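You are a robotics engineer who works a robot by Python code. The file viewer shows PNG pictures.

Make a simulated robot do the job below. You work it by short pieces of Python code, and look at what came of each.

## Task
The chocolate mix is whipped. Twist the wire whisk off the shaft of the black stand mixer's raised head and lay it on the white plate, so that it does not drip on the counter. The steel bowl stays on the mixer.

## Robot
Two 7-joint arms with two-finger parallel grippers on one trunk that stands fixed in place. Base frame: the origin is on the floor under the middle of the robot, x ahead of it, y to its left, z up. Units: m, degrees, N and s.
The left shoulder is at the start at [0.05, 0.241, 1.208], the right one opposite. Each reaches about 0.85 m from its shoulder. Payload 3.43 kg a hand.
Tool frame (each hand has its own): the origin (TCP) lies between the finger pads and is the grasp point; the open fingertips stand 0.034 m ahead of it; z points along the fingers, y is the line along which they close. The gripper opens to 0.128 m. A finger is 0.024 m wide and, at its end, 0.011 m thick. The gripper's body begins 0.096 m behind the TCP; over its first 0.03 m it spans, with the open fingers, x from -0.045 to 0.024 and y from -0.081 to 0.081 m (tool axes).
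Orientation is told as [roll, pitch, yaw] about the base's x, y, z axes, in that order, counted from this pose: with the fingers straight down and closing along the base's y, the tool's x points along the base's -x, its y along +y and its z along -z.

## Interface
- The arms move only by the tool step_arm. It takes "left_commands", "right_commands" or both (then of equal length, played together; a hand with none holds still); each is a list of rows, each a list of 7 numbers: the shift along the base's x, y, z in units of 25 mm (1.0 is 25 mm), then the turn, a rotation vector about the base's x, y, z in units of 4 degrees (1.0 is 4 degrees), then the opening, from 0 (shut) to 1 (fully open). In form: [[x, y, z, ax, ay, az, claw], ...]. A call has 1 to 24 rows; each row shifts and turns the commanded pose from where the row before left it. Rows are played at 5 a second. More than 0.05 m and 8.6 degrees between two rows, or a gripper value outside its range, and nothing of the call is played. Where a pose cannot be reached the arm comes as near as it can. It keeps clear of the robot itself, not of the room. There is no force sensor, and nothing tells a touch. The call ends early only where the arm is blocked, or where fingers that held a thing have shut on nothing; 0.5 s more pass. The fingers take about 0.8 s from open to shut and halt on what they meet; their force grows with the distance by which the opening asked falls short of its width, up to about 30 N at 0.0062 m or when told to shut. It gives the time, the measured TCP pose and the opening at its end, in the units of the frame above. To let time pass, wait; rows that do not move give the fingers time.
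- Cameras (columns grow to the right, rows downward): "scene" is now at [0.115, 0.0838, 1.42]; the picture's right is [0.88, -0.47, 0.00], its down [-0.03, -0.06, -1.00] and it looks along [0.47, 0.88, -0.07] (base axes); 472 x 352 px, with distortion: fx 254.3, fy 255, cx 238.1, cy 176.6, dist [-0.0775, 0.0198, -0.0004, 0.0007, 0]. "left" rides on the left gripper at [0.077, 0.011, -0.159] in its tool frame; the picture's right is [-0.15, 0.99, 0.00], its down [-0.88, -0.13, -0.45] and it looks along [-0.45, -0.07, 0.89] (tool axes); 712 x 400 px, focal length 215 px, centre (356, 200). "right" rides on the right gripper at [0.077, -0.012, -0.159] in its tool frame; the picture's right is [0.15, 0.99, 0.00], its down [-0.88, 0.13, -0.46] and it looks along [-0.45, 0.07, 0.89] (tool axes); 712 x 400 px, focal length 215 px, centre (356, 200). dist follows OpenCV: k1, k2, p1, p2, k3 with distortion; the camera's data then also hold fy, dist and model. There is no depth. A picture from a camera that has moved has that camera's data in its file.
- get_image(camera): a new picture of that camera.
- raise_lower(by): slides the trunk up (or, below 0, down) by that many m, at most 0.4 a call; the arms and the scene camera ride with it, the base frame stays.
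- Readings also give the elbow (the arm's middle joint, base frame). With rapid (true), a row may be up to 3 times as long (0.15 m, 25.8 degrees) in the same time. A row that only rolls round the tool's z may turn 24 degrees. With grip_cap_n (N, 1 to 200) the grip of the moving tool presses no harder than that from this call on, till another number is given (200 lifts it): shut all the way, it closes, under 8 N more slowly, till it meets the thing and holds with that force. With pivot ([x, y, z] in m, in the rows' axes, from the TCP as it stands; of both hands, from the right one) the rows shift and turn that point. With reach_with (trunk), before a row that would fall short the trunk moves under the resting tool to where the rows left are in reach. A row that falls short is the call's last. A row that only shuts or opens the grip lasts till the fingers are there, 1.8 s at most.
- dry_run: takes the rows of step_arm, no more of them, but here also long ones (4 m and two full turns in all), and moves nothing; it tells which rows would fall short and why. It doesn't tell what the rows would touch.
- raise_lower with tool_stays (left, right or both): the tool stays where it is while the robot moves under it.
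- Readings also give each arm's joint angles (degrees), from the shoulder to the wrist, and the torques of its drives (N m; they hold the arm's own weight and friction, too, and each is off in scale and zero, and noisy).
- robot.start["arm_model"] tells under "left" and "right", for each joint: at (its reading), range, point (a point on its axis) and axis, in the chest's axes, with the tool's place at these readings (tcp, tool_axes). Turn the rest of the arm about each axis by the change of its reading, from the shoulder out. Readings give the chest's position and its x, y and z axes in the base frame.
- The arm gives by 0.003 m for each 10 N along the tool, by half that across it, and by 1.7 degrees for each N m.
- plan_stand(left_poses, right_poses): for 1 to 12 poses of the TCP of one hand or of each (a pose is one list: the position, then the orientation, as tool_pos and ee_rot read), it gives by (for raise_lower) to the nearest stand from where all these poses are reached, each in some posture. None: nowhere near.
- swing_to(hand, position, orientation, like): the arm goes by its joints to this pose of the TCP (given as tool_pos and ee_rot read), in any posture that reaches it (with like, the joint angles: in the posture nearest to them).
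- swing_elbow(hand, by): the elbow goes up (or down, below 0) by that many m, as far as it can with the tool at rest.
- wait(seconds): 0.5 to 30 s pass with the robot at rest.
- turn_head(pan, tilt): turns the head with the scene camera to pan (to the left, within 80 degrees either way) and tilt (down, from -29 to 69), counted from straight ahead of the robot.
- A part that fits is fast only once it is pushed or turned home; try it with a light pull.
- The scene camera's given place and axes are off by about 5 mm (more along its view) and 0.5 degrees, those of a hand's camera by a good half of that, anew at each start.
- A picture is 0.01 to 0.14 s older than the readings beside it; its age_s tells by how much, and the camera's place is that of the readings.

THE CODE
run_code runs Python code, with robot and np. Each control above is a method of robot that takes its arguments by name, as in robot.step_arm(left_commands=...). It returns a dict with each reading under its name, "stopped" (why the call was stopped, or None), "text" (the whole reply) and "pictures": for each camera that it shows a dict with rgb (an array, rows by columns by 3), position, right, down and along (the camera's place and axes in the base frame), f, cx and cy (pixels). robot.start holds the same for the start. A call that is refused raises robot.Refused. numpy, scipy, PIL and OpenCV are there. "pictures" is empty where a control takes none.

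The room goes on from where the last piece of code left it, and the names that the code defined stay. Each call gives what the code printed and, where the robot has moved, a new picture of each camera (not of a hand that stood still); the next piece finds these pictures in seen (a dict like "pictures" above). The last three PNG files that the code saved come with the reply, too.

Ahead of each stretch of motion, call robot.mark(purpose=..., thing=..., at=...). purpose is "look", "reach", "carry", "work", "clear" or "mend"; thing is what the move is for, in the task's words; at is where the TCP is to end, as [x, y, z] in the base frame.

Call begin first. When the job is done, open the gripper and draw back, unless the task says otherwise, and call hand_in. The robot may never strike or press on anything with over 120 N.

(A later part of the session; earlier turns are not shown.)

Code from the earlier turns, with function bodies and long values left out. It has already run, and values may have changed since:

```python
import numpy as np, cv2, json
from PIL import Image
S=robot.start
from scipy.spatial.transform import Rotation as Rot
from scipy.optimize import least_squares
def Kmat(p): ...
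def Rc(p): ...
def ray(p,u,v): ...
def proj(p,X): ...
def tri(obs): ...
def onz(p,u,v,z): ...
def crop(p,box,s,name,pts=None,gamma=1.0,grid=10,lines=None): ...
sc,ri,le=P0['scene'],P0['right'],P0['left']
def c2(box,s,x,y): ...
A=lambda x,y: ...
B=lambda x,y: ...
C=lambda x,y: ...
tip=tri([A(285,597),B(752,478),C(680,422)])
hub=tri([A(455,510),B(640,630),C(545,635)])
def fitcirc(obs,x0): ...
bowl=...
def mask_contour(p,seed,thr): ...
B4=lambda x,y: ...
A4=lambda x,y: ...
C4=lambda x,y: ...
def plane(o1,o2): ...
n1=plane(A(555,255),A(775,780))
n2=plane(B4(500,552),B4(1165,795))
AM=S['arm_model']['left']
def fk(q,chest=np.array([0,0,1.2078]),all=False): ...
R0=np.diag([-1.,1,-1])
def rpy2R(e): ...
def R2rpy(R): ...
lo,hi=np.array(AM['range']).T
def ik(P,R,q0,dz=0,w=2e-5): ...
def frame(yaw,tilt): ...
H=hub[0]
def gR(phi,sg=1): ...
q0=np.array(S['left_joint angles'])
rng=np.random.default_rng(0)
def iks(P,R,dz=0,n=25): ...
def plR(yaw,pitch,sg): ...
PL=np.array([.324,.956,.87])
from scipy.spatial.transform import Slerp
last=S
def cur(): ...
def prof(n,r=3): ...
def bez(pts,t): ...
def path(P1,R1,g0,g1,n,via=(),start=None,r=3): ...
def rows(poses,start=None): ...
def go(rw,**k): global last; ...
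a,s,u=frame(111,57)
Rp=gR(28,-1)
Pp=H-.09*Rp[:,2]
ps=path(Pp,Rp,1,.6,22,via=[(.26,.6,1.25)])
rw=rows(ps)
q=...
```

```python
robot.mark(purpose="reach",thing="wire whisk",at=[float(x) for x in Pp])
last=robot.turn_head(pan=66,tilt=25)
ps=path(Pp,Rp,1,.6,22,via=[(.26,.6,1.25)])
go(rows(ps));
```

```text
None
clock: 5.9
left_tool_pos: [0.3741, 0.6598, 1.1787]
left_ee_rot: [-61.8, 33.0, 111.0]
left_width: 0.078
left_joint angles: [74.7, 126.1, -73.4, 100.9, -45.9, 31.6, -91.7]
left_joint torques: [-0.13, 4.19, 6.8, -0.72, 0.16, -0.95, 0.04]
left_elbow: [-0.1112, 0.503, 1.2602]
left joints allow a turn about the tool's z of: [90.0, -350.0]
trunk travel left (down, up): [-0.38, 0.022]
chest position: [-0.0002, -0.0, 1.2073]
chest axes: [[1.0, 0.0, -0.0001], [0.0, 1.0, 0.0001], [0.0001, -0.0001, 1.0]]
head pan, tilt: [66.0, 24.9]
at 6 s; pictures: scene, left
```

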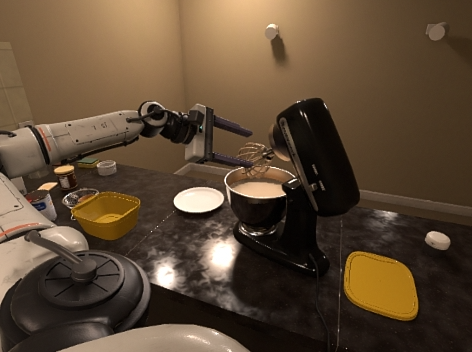

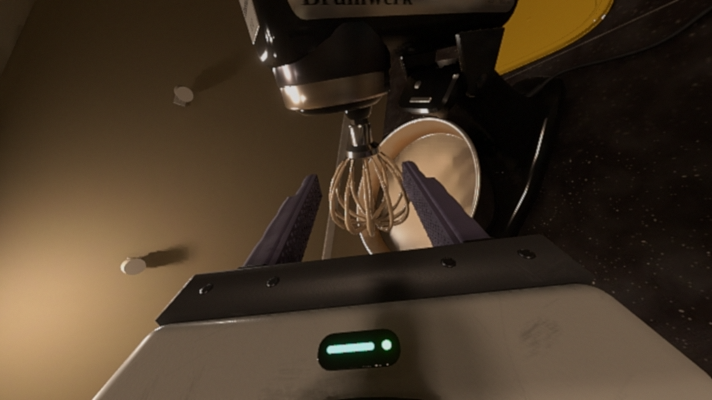

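```python
P1=dict(seen)
crop(P1['left'],(325,90,400,175),14,'a.png',gamma=.55,grid=5)
crop(P1['left'],(240,0,520,260),4,'b.png',gamma=.55,grid=20,pts=proj(P1['left'],[H,tip[0]]))
crop(P1['scene'],(200,90,370,280),6,'c.png',gamma=.6,pts=proj(P1['scene'],[H,tip[0]]))
```

```text
at 6 s; pictures: a.png, b.png, c.png
```

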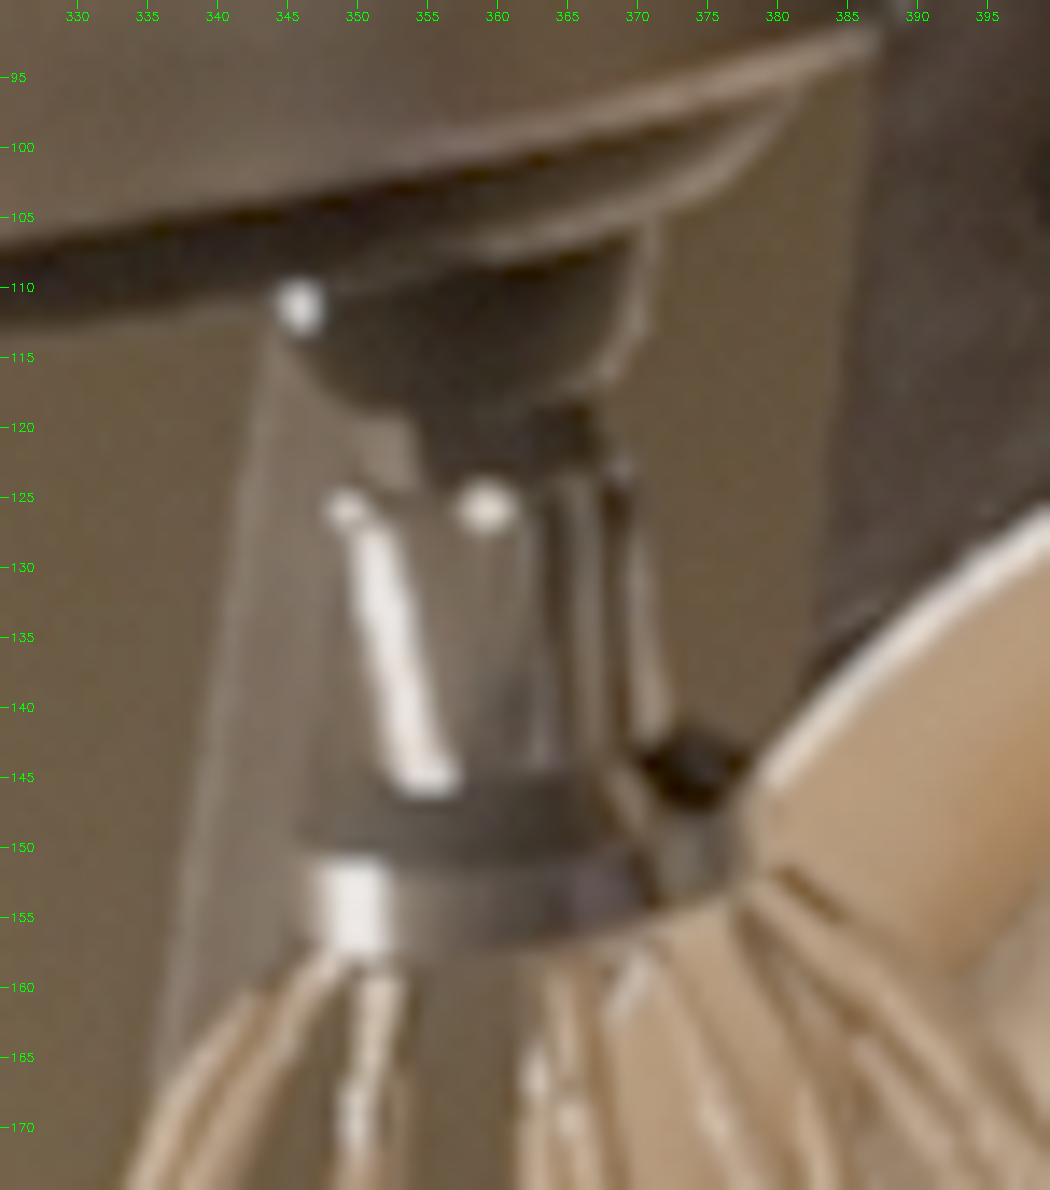

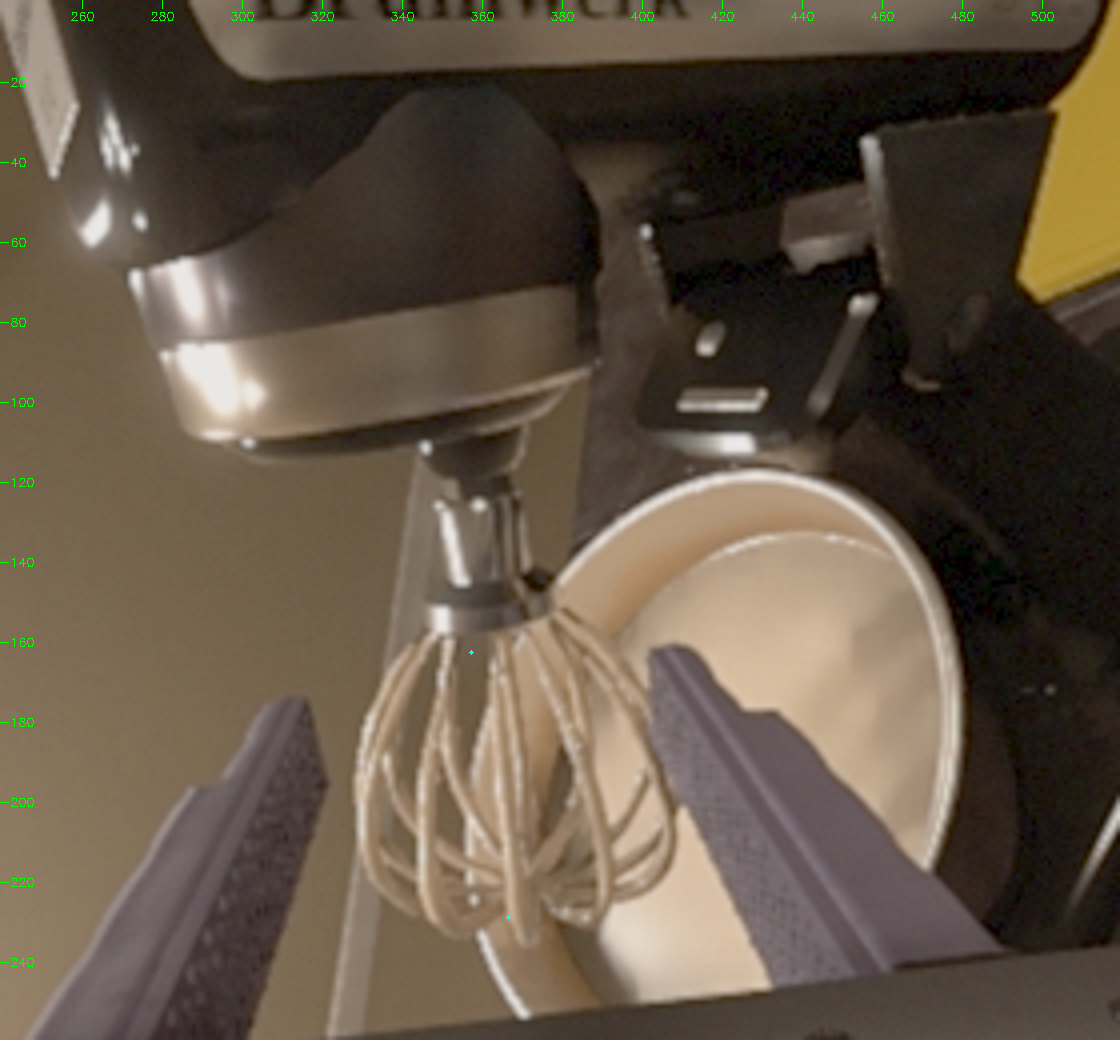

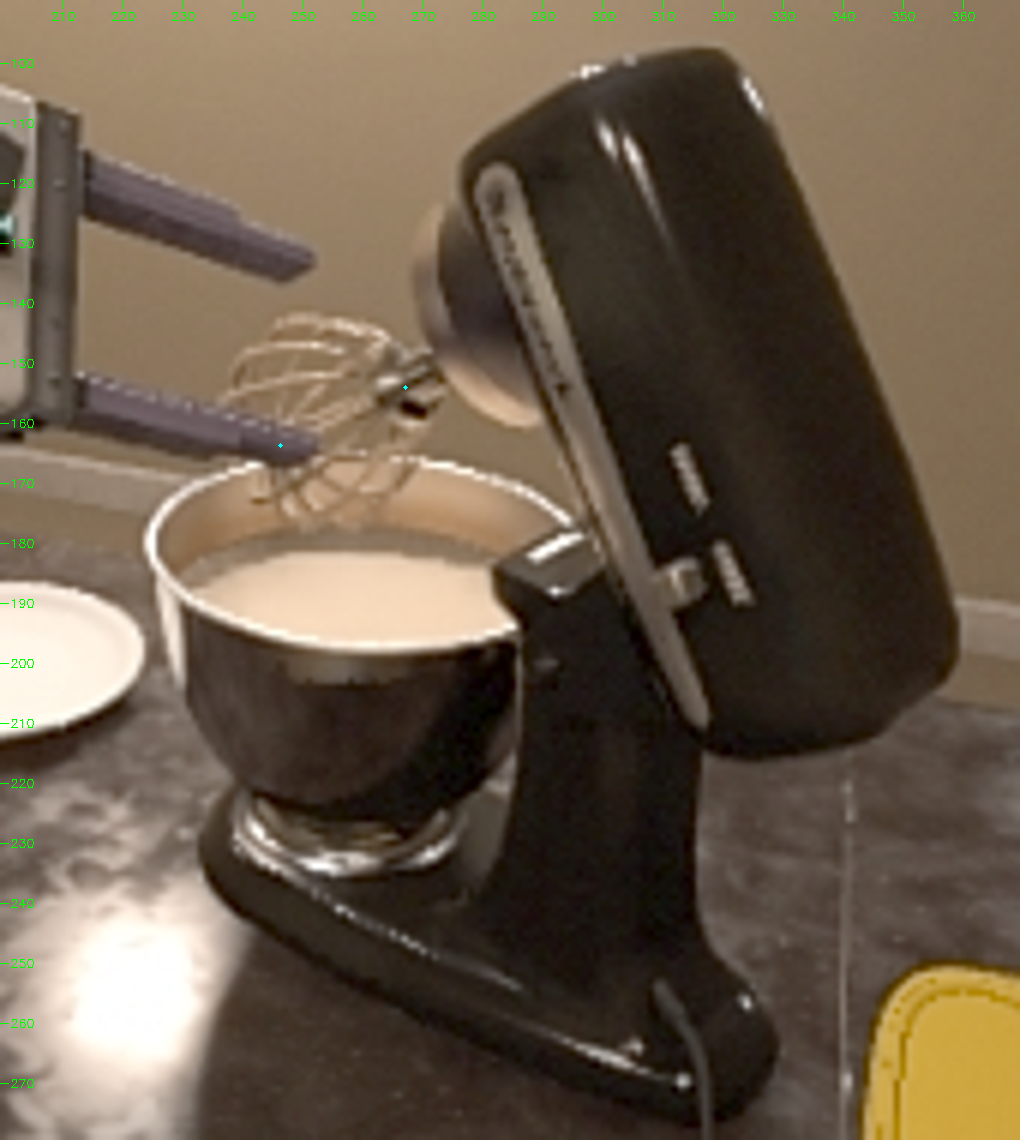

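```python
def avg(cam,n=6):
    ps=[robot.get_image(camera=cam)['pictures'][cam] for _ in range(n)]
    p=dict(ps[-1]);p['rgb']=np.mean([q['rgb'] for q in ps],0).round().astype(np.uint8);return p
L1=avg('left');S1=avg('scene');R1=avg('right')
crop(L1,(225,0,305,70),14,'a.png',gamma=.7,grid=10)
crop(R1,(500,130,712,380),5,'b.png',gamma=.55,grid=20)
crop(L1,(315,90,425,245),8,'c.png',gamma=.55,grid=10)
```

```text
at 6 s; pictures: a.png, b.png, c.png
```

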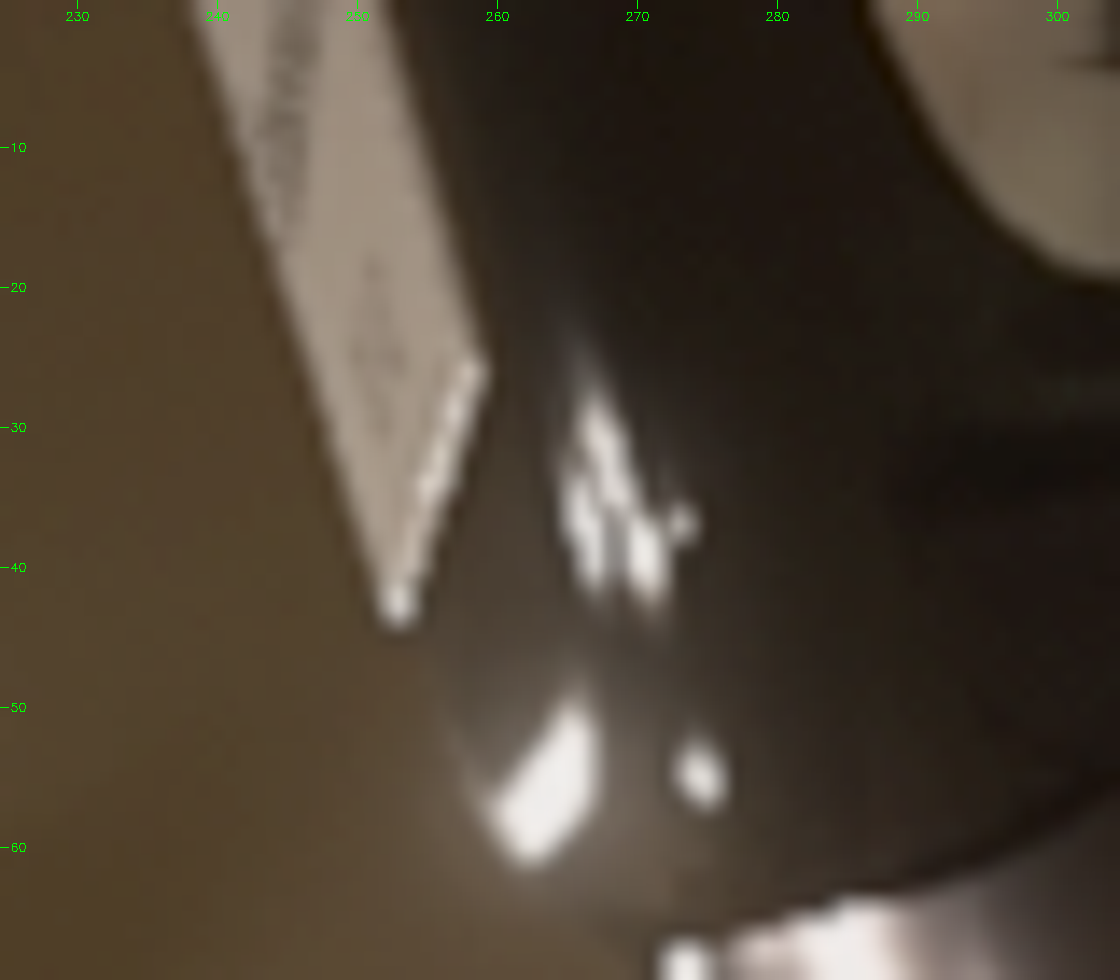

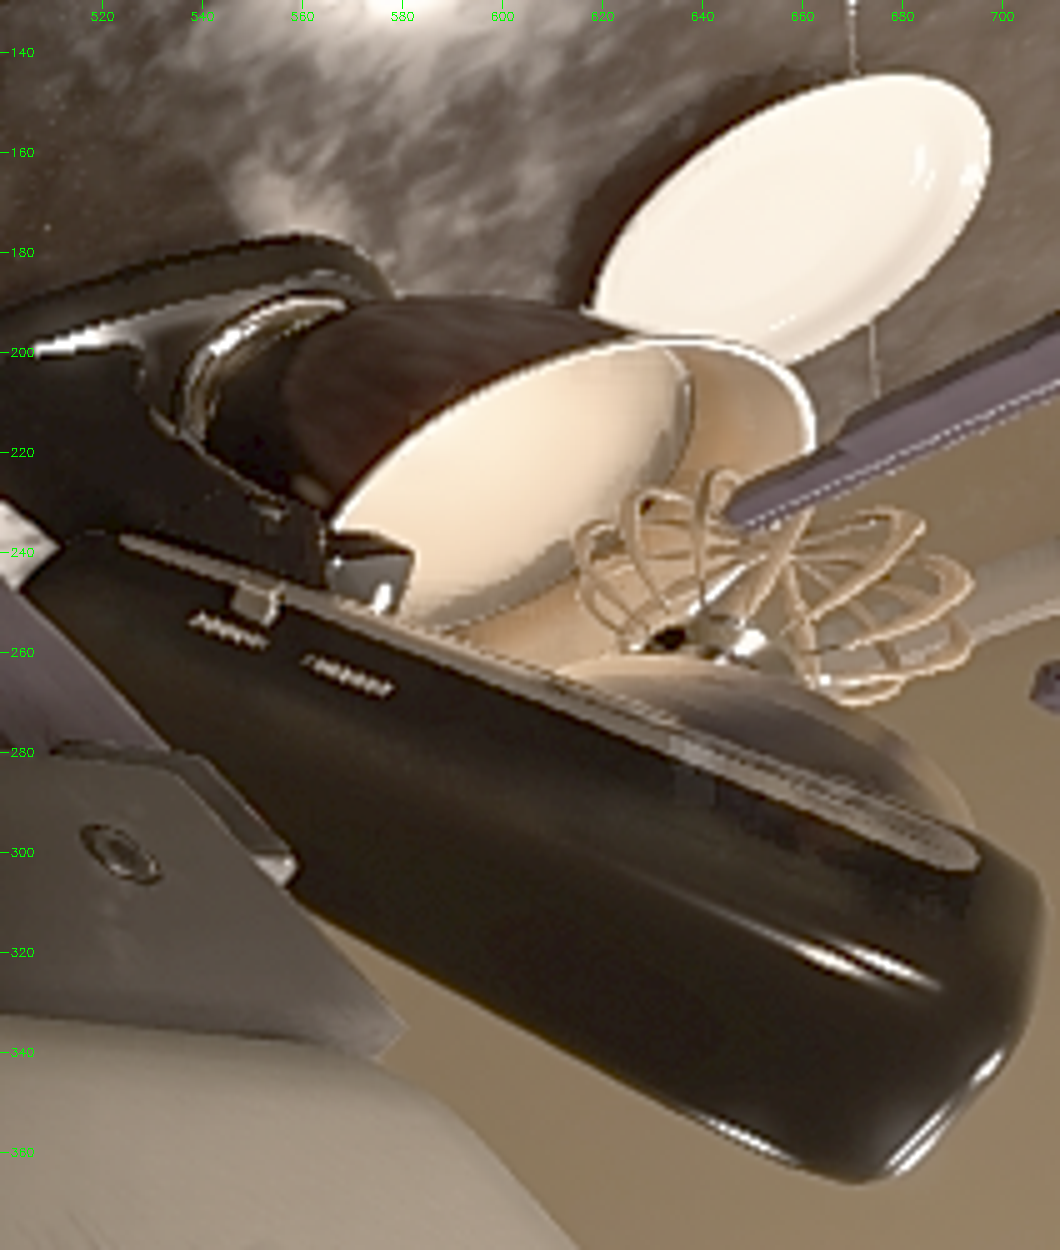

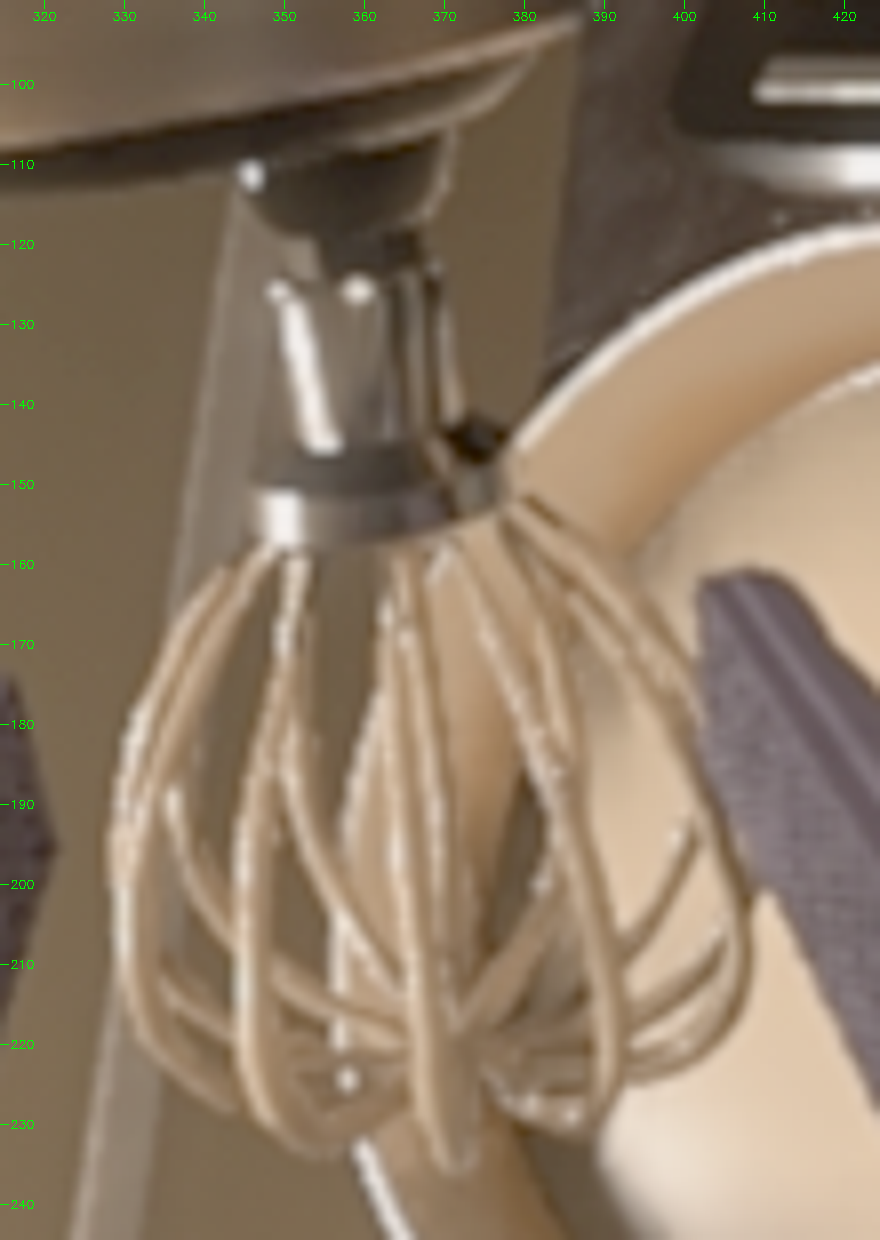

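```python
L4=lambda x,y:(L1,*c2((240,0),4,x,y)); S6=lambda x,y:(S1,*c2((200,90),6,x,y))
ns=np.array([plane(L4(270,82),L4(1050,49)),plane(S6(478,205),S6(690,715)),plane(B4(500,547),B4(1150,772))])
uu=np.linalg.svd(ns)[2][-1];uu*=np.sign(uu[2]);print(ns@uu,uu,np.degrees(np.arctan2(uu[1],uu[0])),np.degrees(np.arcsin(uu[2])))
T=tri([A(285,597),B(752,478),C(680,422),(L1,370.5,221)]);print('tip',T)
Cc=tri([(le,567,225.5),(L1,362,147.5),S6(408,383)]);print('collar',Cc)
print(tri([C(680,422),(L1,370.5,221)]),tri([(le,567,225.5),(L1,362,147.5)]))
d=T[0]-Cc[0];print(np.linalg.norm(d),d/np.linalg.norm(d),np.degrees(np.arctan2(d[1],d[0])),np.degrees(np.arccos(-d[2]/np.linalg.norm(d))))
print('base edge',[onz(*S6(*q),.86) for q in [(240,925),(600,1100)]],[onz(*B4(*q),.86) for q in [(320,402),(600,312)]])
bowl2=[L4(590,548),L4(660,492),L4(760,474),L4(860,505),L4(930,590),L4(958,700),L4(935,850),L4(490,955),L4(520,1008)]
print(fitcirc(bowl+bowl2,[.45,.7,1.05,.1]),fitcirc(bowl[15:]+bowl2,[.45,.7,1.05,.1]))
a,s,u=frame(113,58)
def onplane(p,uv,X0,n):
    o,d=ray(p,*uv);return o+d*((X0-o)@n)/(d@n)
for off in (.08,.085,.09,.095,.1):
    print(off,[np.array([a,s,u])@(onplane(L1,q,Cc[0]+u*off,u)-Cc[0]) for q in [(258.5,26),(252.7,43.5),(252,0),(238.5,0)]])
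X0=Cc[0]+u*.09
c_=[onplane(L1,q,X0,u) for q in [(258.5,26),(252.7,43.5)]]
gx,gy=np.meshgrid(np.linspace(-.1,1.1,700),np.linspace(.045,-.005,560))
X=c_[1]+(c_[0]-c_[1])*gx[...,None]-a*gy[...,None]
Y=(X.reshape(-1,3)-L1['position'])@Rc(L1).T;uv=(Y[:,:2]/Y[:,2:]*L1['f']+[356,200]).reshape(560,700,2).astype(np.float32)
g=cv2.remap(L1['rgb'].astype(np.float32).mean(2),uv[...,0],uv[...,1],cv2.INTER_CUBIC)
Image.fromarray(np.clip((g-80)*255/55,0,255).astype(np.uint8)).save('a.png')
```

```text
[-0.0012  0.0042  0.0036] [-0.1978  0.5139  0.8347] 111.04846348671849 56.58601522982672
tip (array([0.422 , 0.727 , 1.0998]), [0.0043, 0.0057, 0.003, 0.003])
collar (array([0.4433, 0.6456, 1.1565]), [0.0042, 0.0021, 0.0025])
(array([0.4117, 0.7153, 1.1113]), [0.001, 0.001]) (array([0.4381, 0.6428, 1.1617]), [0.0024, 0.0024])
0.1014979726685755 [-0.2092  0.8028 -0.5583] 104.60438928696519 56.06229004012269
base edge [array([0.3701, 0.663 , 0.86  ]), array([0.469 , 0.4844, 0.86  ])] [array([0.4892, 0.4715, 0.86  ]), array([0.3823, 0.6573, 0.86  ])]
(array([0.4479, 0.683 , 1.0622, 0.1057]), np.float64(0.0073102151482725836)) (array([0.4361, 0.6757, 1.0748, 0.0998]), np.float64(0.003887927541131833))
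0.08 [array([-0.0945,  0.0466,  0.08  ]), array([-0.0951,  0.0096,  0.08  ]), array([-0.1055,  0.0482,  0.08  ]), array([-0.1214,  0.0031,  0.08  ])]
0.085 [array([-0.0871,  0.0723,  0.085 ]), array([-0.0876,  0.0413,  0.085 ]), array([-0.0963,  0.0736,  0.085 ]), array([-0.1097,  0.0358,  0.085 ])]
0.09 [array([-0.0798,  0.098 ,  0.09  ]), array([-0.0802,  0.073 ,  0.09  ]), array([-0.0872,  0.0991,  0.09  ]), array([-0.098 ,  0.0686,  0.09  ])]
0.095 [array([-0.0724,  0.1237,  0.095 ]), array([-0.0727,  0.1047,  0.095 ]), array([-0.078 ,  0.1245,  0.095 ]), array([-0.0862,  0.1013,  0.095 ])]
0.1 [array([-0.065 ,  0.1494,  0.1   ]), array([-0.0652,  0.1364,  0.1   ]), array([-0.0689,  0.1499,  0.1   ]), array([-0.0745,  0.1341,  0.1   ])]
at 6 s; pictures: a.png
```

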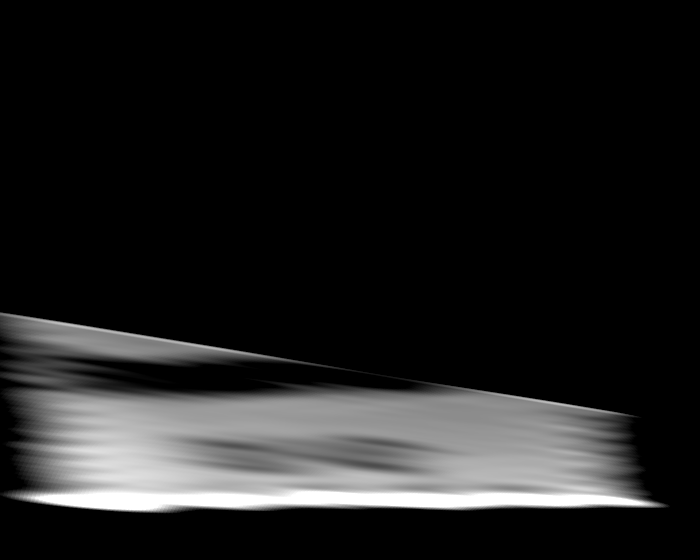

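```python
a,s,u=frame(111,56.5);C0=np.array([.441,.644,1.159])
Rp=gR(62,-1);Pp=C0-.02*a-.11*Rp[:,2]
rw=rows(path(Pp,Rp,.6,.5,9,via=[(cur()[0]+Pp)/2+.015*(s+u)],r=2))
t=robot.dry_run(left_commands=rw)['text'];print(t,Pp)
if t.startswith('every'):
    robot.mark(purpose="look",thing="twist direction mark on the mixer head",at=[float(x) for x in Pp])
    go(rw);L2=avg('left');crop(L2,(280,0,440,120),8,'a.png',gamma=.7)
```

```text
every row is in reach [0.3796 0.66   1.251 ]
None
clock: 8.3
left_tool_pos: [0.379, 0.6608, 1.2522]
left_ee_rot: [-28.3, 33.5, 111.0]
left_width: 0.0651
left_joint angles: [21.0, 106.5, -1.4, 53.4, -51.5, 92.7, -90.2]
left_joint torques: [3.53, 15.0, 4.93, -0.32, 0.61, -0.37, -0.02]
left_elbow: [0.0382, 0.5381, 1.2972]
left joints allow a turn about the tool's z of: [80.0, -300.0]
trunk travel left (down, up): [-0.38, 0.022]
chest position: [-0.0003, 0.0001, 1.2081]
chest axes: [[1.0, 0.0, 0.0], [0.0, 1.0, 0.0], [0.0, 0.0, 1.0]]
head pan, tilt: [66.0, 24.9]
at 8 s; pictures: scene, left, a.png
```

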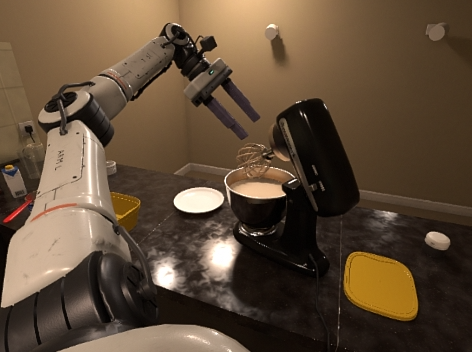

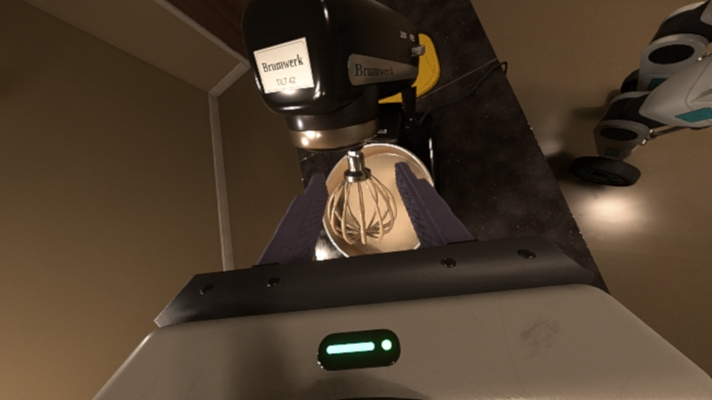

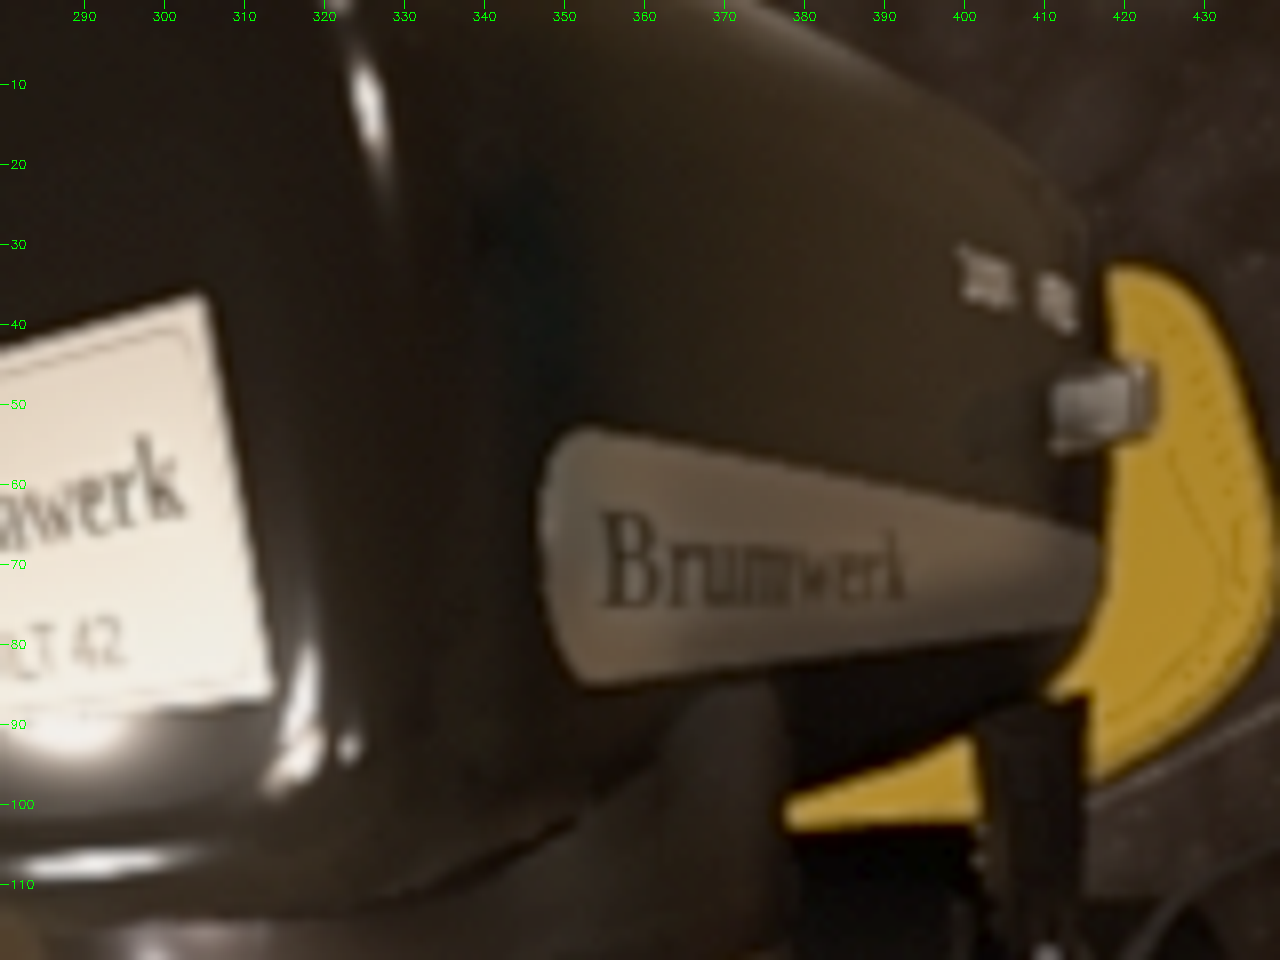

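```python
S2=avg('scene');R2=avg('right')
crop(L2,(325,130,390,195),16,'a.png',gamma=.6,grid=5)
crop(L2,(240,25,450,270),5,'b.png',gamma=.6,grid=10)
crop(S2,(225,130,300,190),16,'c.png',gamma=.7,grid=5)
```

```text
at 8 s; pictures: a.png, b.png, c.png
```

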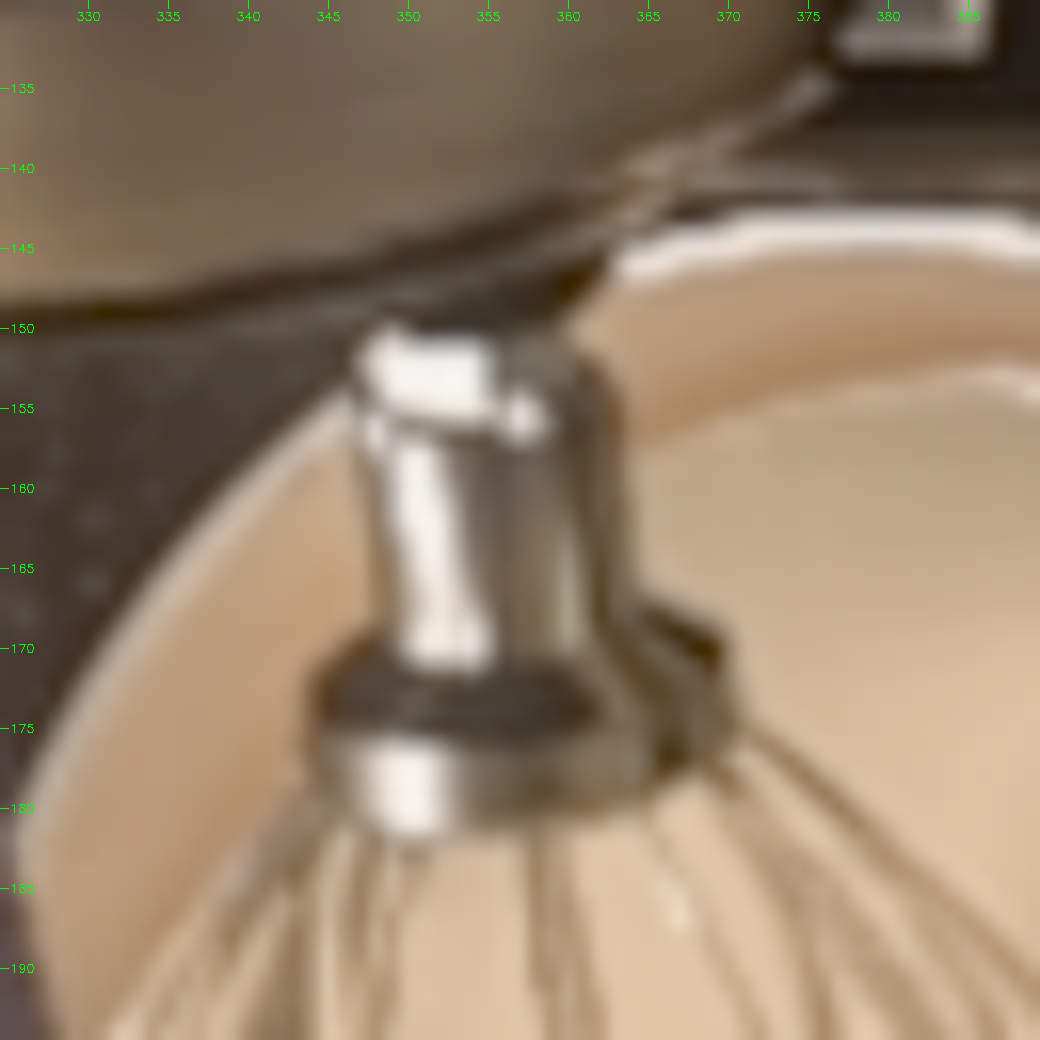

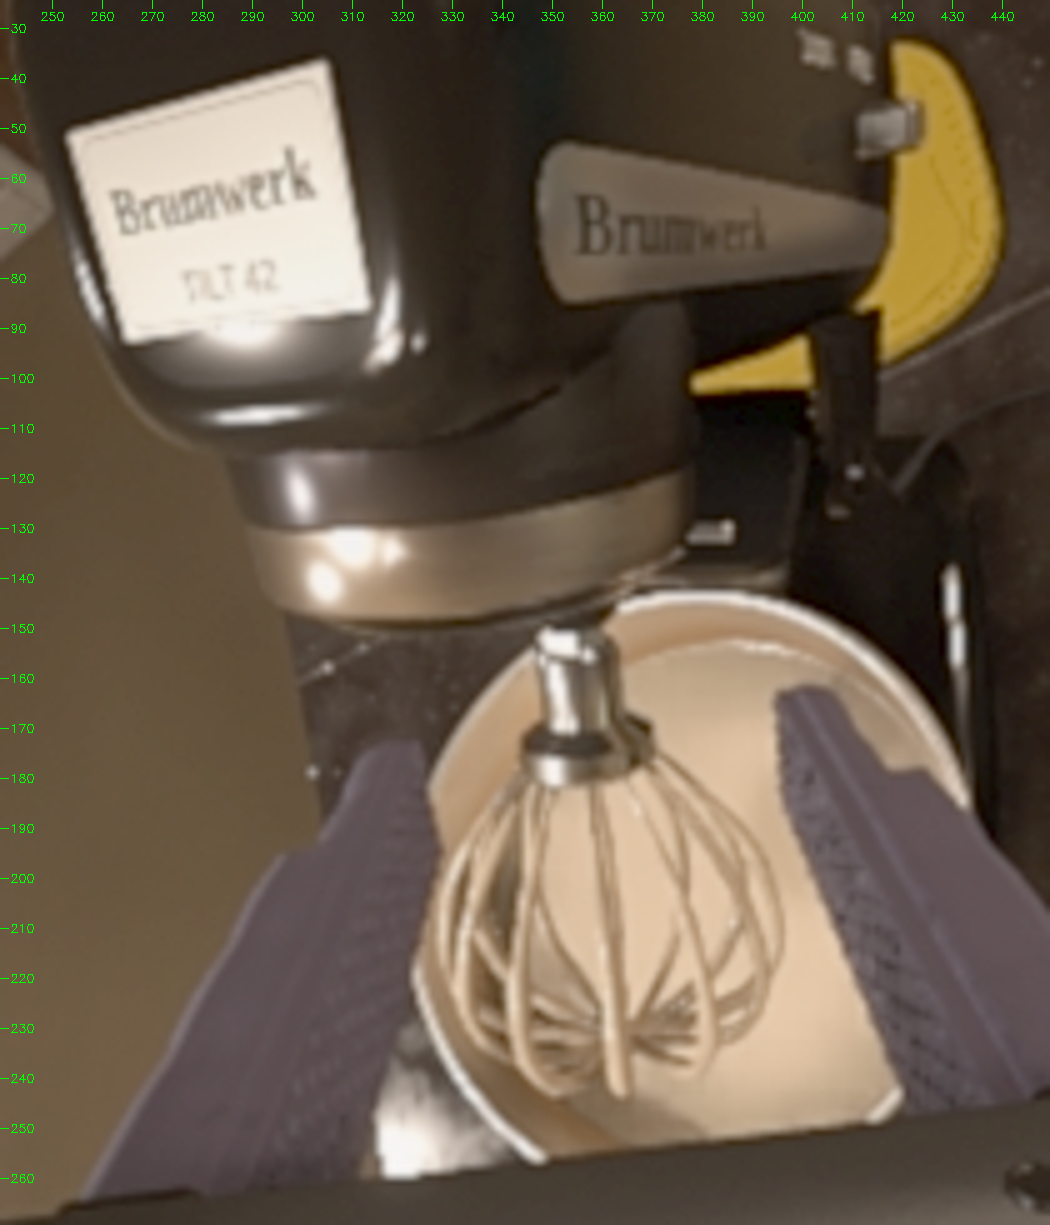

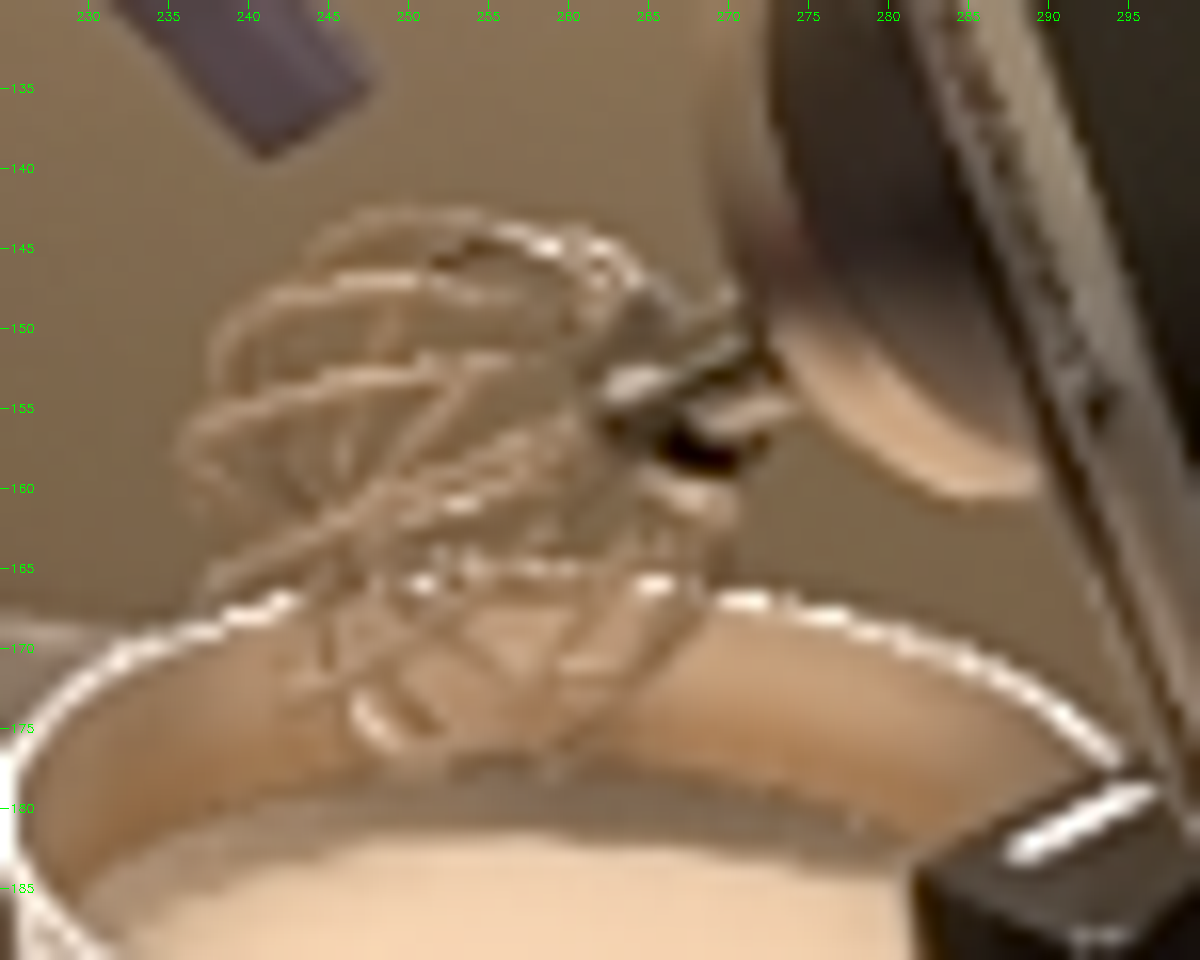

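```python
M5=lambda x,y:(L2,*c2((240,25),5,x,y)); S16=lambda x,y:(S2,*c2((225,130),16,x,y)); R5=lambda x,y:(R1,*c2((500,130),5,x,y))
for p in (le,L1,L2):p['cam']=0
for p in (sc,S1,S2):p['cam']=1
for p in (ri,R1,R2):p['cam']=2
def corr(p,E):
    e=E[p['cam']];R=Rc(p);R2_=Rot.from_rotvec(e[3:]).as_matrix().T@R
    q=dict(p);q['position']=p['position']+R.T@e[:3];q['right'],q['down'],q['along']=R2_;return q
pts={'tip':[A(285,597),B(752,478),C(680,422),(L1,370.5,221),M5(615,1037),S16(335,540)],
 'collar':[(L1,362,147.5),(L2,356.7,171.4),(le,567,225.5),S16(682,388)],
 'top':[(L1,358.8,124),(L2,354.7,153.8)],
 'lab1':[(L1,258.6,26),M5(370,307)],'lab2':[(L1,252.7,43.5),M5(127,343)],
 'latch':[L4(762,400),M5(728,532)]}
bowl3=[M5(700,596),M5(800,610),M5(900,678),M5(965,800),M5(885,1112),M5(540,1160),M5(450,1060),M5(417,975),M5(435,785),M5(480,705),M5(630,605)]
plate=[C4(678,520),C4(710,420),C4(790,338),C4(925,288),C4(1000,315),C4(1027,385),C4(985,492),C4(890,580),C4(780,613),C4(700,585)]+\
 [R5(597,298),R5(640,215),R5(740,128),R5(890,73),R5(965,95),R5(991,150),R5(950,250),R5(870,323)]+\
 [A4(388,482),A4(420,435),A4(520,409),A4(590,428),A4(612,465),A4(570,517),A4(480,539),A4(410,520)]
ph0=(np.array(S['left_tool_pos']),rpy2R(S['left_ee_rot']));ph1=(np.array([0.3741,0.6598,1.1787]),rpy2R([-61.8,33,111]));ph2=cur()
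fing=[(L2,ph2,.0651,1,-1,323.3,172.3),(L2,ph2,.0651,-1,-1,327.5,193.5),(L2,ph2,.0651,1,1,394.5,162.3),(L2,ph2,.0651,-1,1,395.5,183.5),
(L1,ph1,.078,1,-1,315.8,173.5),(L1,ph1,.078,-1,-1,321.3,195),(L1,ph1,.078,1,1,401.5,161.5),(L1,ph1,.078,-1,1,401.8,182),
(le,ph0,.1279,1,1,428,157),(le,ph0,.1279,-1,1,428.5,179.5)]
names=list(pts)
def unpack(x): return x[:18].reshape(3,6),dict(zip(names,x[18:18+3*len(names)].reshape(-1,3))),x[-10:-6],x[-6:-2],x[-2:]
def circ_res(q,uu_,vv,c):
    X=onz(q,uu_,vv,c[2]);d=X[:2]-c[:2];d/=np.linalg.norm(d);t=np.array([-d[1],d[0],0]);Y=np.r_[c[:2]+d*c[3],c[2]]
    p0,p1=proj(q,[Y,Y+t*1e-3]);n=p1-p0;n/=np.linalg.norm(n);e=np.array([uu_,vv])-p0;return e[0]*n[1]-e[1]*n[0]
def res(x):
    E,X,bw,pt,fz=unpack(x);r=[];cache={}
    def cq(p):
        if id(p) not in cache:cache[id(p)]=corr(p,E)
        return cache[id(p)]
    for n in names:
        for p,U,V in pts[n]: r+=list((proj(cq(p),X[n])[0]-[U,V])/.6)
    for p,U,V in bowl+bowl2+bowl3:r.append(circ_res(cq(p),U,V,bw)/.8)
    for p,U,V in plate:r.append(circ_res(cq(p),U,V,pt)/.8)
    for p,(P,R),w,sx,sy,U,V in fing: r+=list((proj(cq(p),P+R@[sx*fz[0],sy*(w/2+fz[1]),.034])[0]-[U,V])/1.2)
    r+=list((E/np.array([[.002]*3+[.004]*3,[.004,.004,.007]+[.007]*3,[.002]*3+[.004]*3])).ravel())
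    return np.array(r)
x0=np.r_[np.zeros(18),np.concatenate([tri(pts[n])[0] for n in names]),.44,.68,1.07,.1,.32,.95,.89,.097,.012,0]
r=least_squares(res,x0,x_scale=.01,loss='soft_l1');E,X,bw,pt,fz=unpack(r.x)
print(E,X,bw,pt,fz,sep='\n');print(r.fun.round(1))
sd=np.sqrt(np.diag(np.linalg.inv(r.jac.T@r.jac)));print(sd[18:])
for k in('collar','top'):
    d=X['tip']-X[k];print(np.linalg.norm(d),np.degrees(np.arctan2(d[1],d[0])),np.degrees(np.arccos(-d[2]/np.linalg.norm(d))))
# direction from straight edges
cc=lambda o:(corr(o[0],E),o[1],o[2])
edges=[('u',L4(270,82),L4(1050,49)),('u',S6(478,205),S6(690,715)),('u',B4(500,547),B4(1150,772)),('u',M5(570,142),M5(880,210)),('u',M5(570,304),M5(880,266)),
('a',M5(328,58),M5(370,307)),('a',M5(66,133),M5(127,343)),('s',M5(66,133),M5(328,58)),('s',M5(127,343),M5(370,307)),('a',(L1,252.5,43.5),(L1,238.5,0)),('a',(L1,358.8,124),(L1,370.5,221)),('a',(L2,354.7,153.8),M5(615,1037))]
def re(x):
    F=dict(zip('asu',frame(*x)));return [np.degrees(plane(cc(p),cc(q))@F[k])*min(1,np.hypot(p[1]-q[1],p[2]-q[2])/100) for k,p,q in edges]
rr=least_squares(re,[111,57]);print(rr.x,rr.fun)
```

```text
[[-0.0027  0.0011  0.0016 -0.0017 -0.001   0.001 ]
 [ 0.0011 -0.0013 -0.0025 -0.0004  0.0044 -0.0029]
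 [-0.0001 -0.0006  0.0001  0.0033 -0.0007 -0.003 ]]
{'tip': array([0.4253, 0.7295, 1.0977]), 'collar': array([0.4493, 0.6484, 1.1544]), 'top': array([0.4564, 0.6286, 1.168 ]), 'lab1': array([0.4528, 0.598 , 1.2749]), 'lab2': array([0.5117, 0.6175, 1.2751]), 'latch': array([0.471 , 0.5719, 1.0953])}
[0.4541 0.6875 1.0574 0.1084]
[0.3267 0.9475 0.8859 0.1004]
[0.0109 0.0016]
[ 0.4 -1.  -0.2  0.1  1.4  1.1  0.5  0.6  0.5 -0.3  0.4  0.9 -0.3 -0.2  0.6  1.3 -1.2  0.8 -0.3 -0.6  0.1 -0.5 -0.   0.7  0.1 -0.6 -0.1  1.  -0.   0.   0.
 -0.1  0.1 -0.5 -0.1  0.9  0.6  0.1  0.  -0.1  0.7  0.1  0.1 -0.3  0.3  0.3 -0.8 -0.7  0.6  0.5 -0.5  0.4  0.6  0.   1.2  1.  -0.5 -0.1 -1.3  1.3  1.3  0.3
 -1.2 -1.6  0.2  0.4  0.7 -0.4 -0.8 -0.5  0.1 -0.4 -0.1 -0.5 -0.2 -0.4  0.3 -0.1 -2.1 -1.7  0.1  1.4 -0.4 -1.3 -1.2  0.8  1.1 -0.1  0.2  0.1 -0.5  0.6  0.3
 -0.4 -0.2  0.4 -0.9 -0.4  0.6  0.4 -0.5 -0.4  0.6 -0.8  0.6 -0.4  0.1 -0.2  0.5  0.2  0.7  0.7 -0.2  0.3 -1.1  0.7 -0.5  1.4  0.5 -0.9 -0.4 -1.3 -0.7 -1.3
  0.6  0.8 -0.4 -0.3  0.3  0.3 -0.3 -0.4 -0.1  0.6 -0.4 -0.1 -0.3  0.   0.8 -0.2 -0.8]
[0.0013 0.0014 0.0017 0.0014 0.0009 0.0013 0.0015 0.0008 0.0013 0.0009 0.0008 0.001  0.0013 0.0008 0.0011 0.0022 0.0009 0.0023 0.0012 0.0009 0.0015 0.0007
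 0.0023 0.0082 0.0063 0.0013 0.0005 0.0005]
0.10183366275764025 106.48697234982838 56.13527595552899
0.12681803663308724 107.15372011050023 56.352662615844245
[109.0632  56.9483] [-0.0379 -0.8319  1.2548  1.5885 -0.119  -0.535   0.2281 -0.3886 -0.1391 -0.6123 -0.3025 -1.0157]
at 8 s; pictures: none, as the robot has not moved
```

```python
a,s,u=frame(108.3,56.5);Cn=X['collar'].copy();G=Cn-.0140*a;OFF=.017
def gp(phi,ax=0,back=0):
    R=gR(phi,-1);return G+ax*a-(OFF+back)*R[:,2],R
q=np.array(last['left_joint angles'])
for phi in (20,40,60,70,75,80):
    q,e,el=ik(*gp(phi),q);e2=ik(*gp(phi,.035),q)[1];print(phi,q.round(0),round(e,4),round(e2,4))
Pg,Rg=gp(20)
Pa,Ra=cur();sl=Slerp([0,1],Rot.from_matrix([Ra,Rg]))
ps=[]
for t in prof(15,3):
    tr=1-(1-min(1,t/.9))**1.5
    ps.append((bez([Pa,gp(28,0,.075)[0],Pg],t),sl(tr).as_matrix(),.5+(.39-.5)*t))
F=np.array([a,s,u])
for p,R,g in ps[::2]: print(R.T@(G-p),F@(p+.034*R[:,2]-Cn),g*.128)
rw=rows(ps);t=robot.dry_run(left_commands=rw)['text'];print(t)
if t.startswith('every'):
    robot.mark(purpose="reach",thing="wire whisk",at=[float(x) for x in Pg])
    go(rw);L3=avg('left');L3['cam']=0
    def ring(c,r,ax1=None,ax2=None):
        th=np.linspace(0,2*np.pi,41)[:,None];return c+r*(np.cos(th)*(s if ax1 is None else ax1)+np.sin(th)*(u if ax2 is None else ax2))
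    q3=corr(L3,E)
    crop(L3,(305,140,425,260),9,'a.png',gamma=.6,lines=[proj(q3,ring(Cn,.0185)),proj(q3,ring(Cn-.025*a,.011))])
    crop(L3,(305,140,425,260),9,'b.png',gamma=.6)
```

```text
20 [ 63. 120. -72. 105. -40.  10. -95.] 0.0 0.0
40 [ 54. 113. -55.  87. -42.  44. -92.] 0.0 0.0
60 [   8.  110.  -15.   60.  -31.   73. -100.] 0.0 0.0
70 [ -23.  117.    1.   40.  -18.   88. -108.] 0.0 0.0
75 [ -42.  121.    8.   22.  -10.  100. -112.] 0.0 0.0063
80 [ -56.  124.   13.    8.   -5.  109. -114.] 0.0093 0.0186
[-0.0089 -0.0039  0.1166] [-0.0246  0.0459  0.0685] 0.06367632183908047
[-0.0069  0.0011  0.1078] [-0.0221  0.0451  0.0583] 0.06205793103448276
[-0.0046  0.006   0.0948] [-0.0193  0.0411  0.0452] 0.05979218390804598
[-0.0028  0.0087  0.0805] [-0.0171  0.0338  0.033 ] 0.0575264367816092
[-0.0014  0.0087  0.0644] [-0.0155  0.0231  0.0216] 0.05526068965517241
[-0.0005  0.0063  0.0462] [-0.0145  0.0089  0.0104] 0.052994942528735635
[-0.0001  0.002   0.0269] [-0.0141 -0.0074 -0.0006] 0.05089103448275862
[-0.     0.     0.017] [-0.014  -0.016  -0.0058] 0.049920000000000006
every row is in reach
None
clock: 11.9
left_tool_pos: [0.4374, 0.6339, 1.1666]
left_ee_rot: [-70.2, 33.4, 108.2]
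left_width: 0.05
left_joint angles: [71.3, 119.1, -76.3, 105.7, -56.6, 12.7, -81.6]
left_joint torques: [1.23, 4.37, 6.84, -1.02, 0.01, -1.05, 0.05]
left_elbow: [-0.0759, 0.5243, 1.2555]
left joints allow a turn about the tool's z of: [100.0, -360.0]
trunk travel left (down, up): [-0.38, 0.022]
chest position: [-0.0003, 0.0001, 1.2081]
chest axes: [[1.0, 0.0, 0.0], [0.0, 1.0, 0.0], [0.0, 0.0, 1.0]]
head pan, tilt: [66.0, 24.9]
at 12 s; pictures: scene, left, a.png, b.png
```

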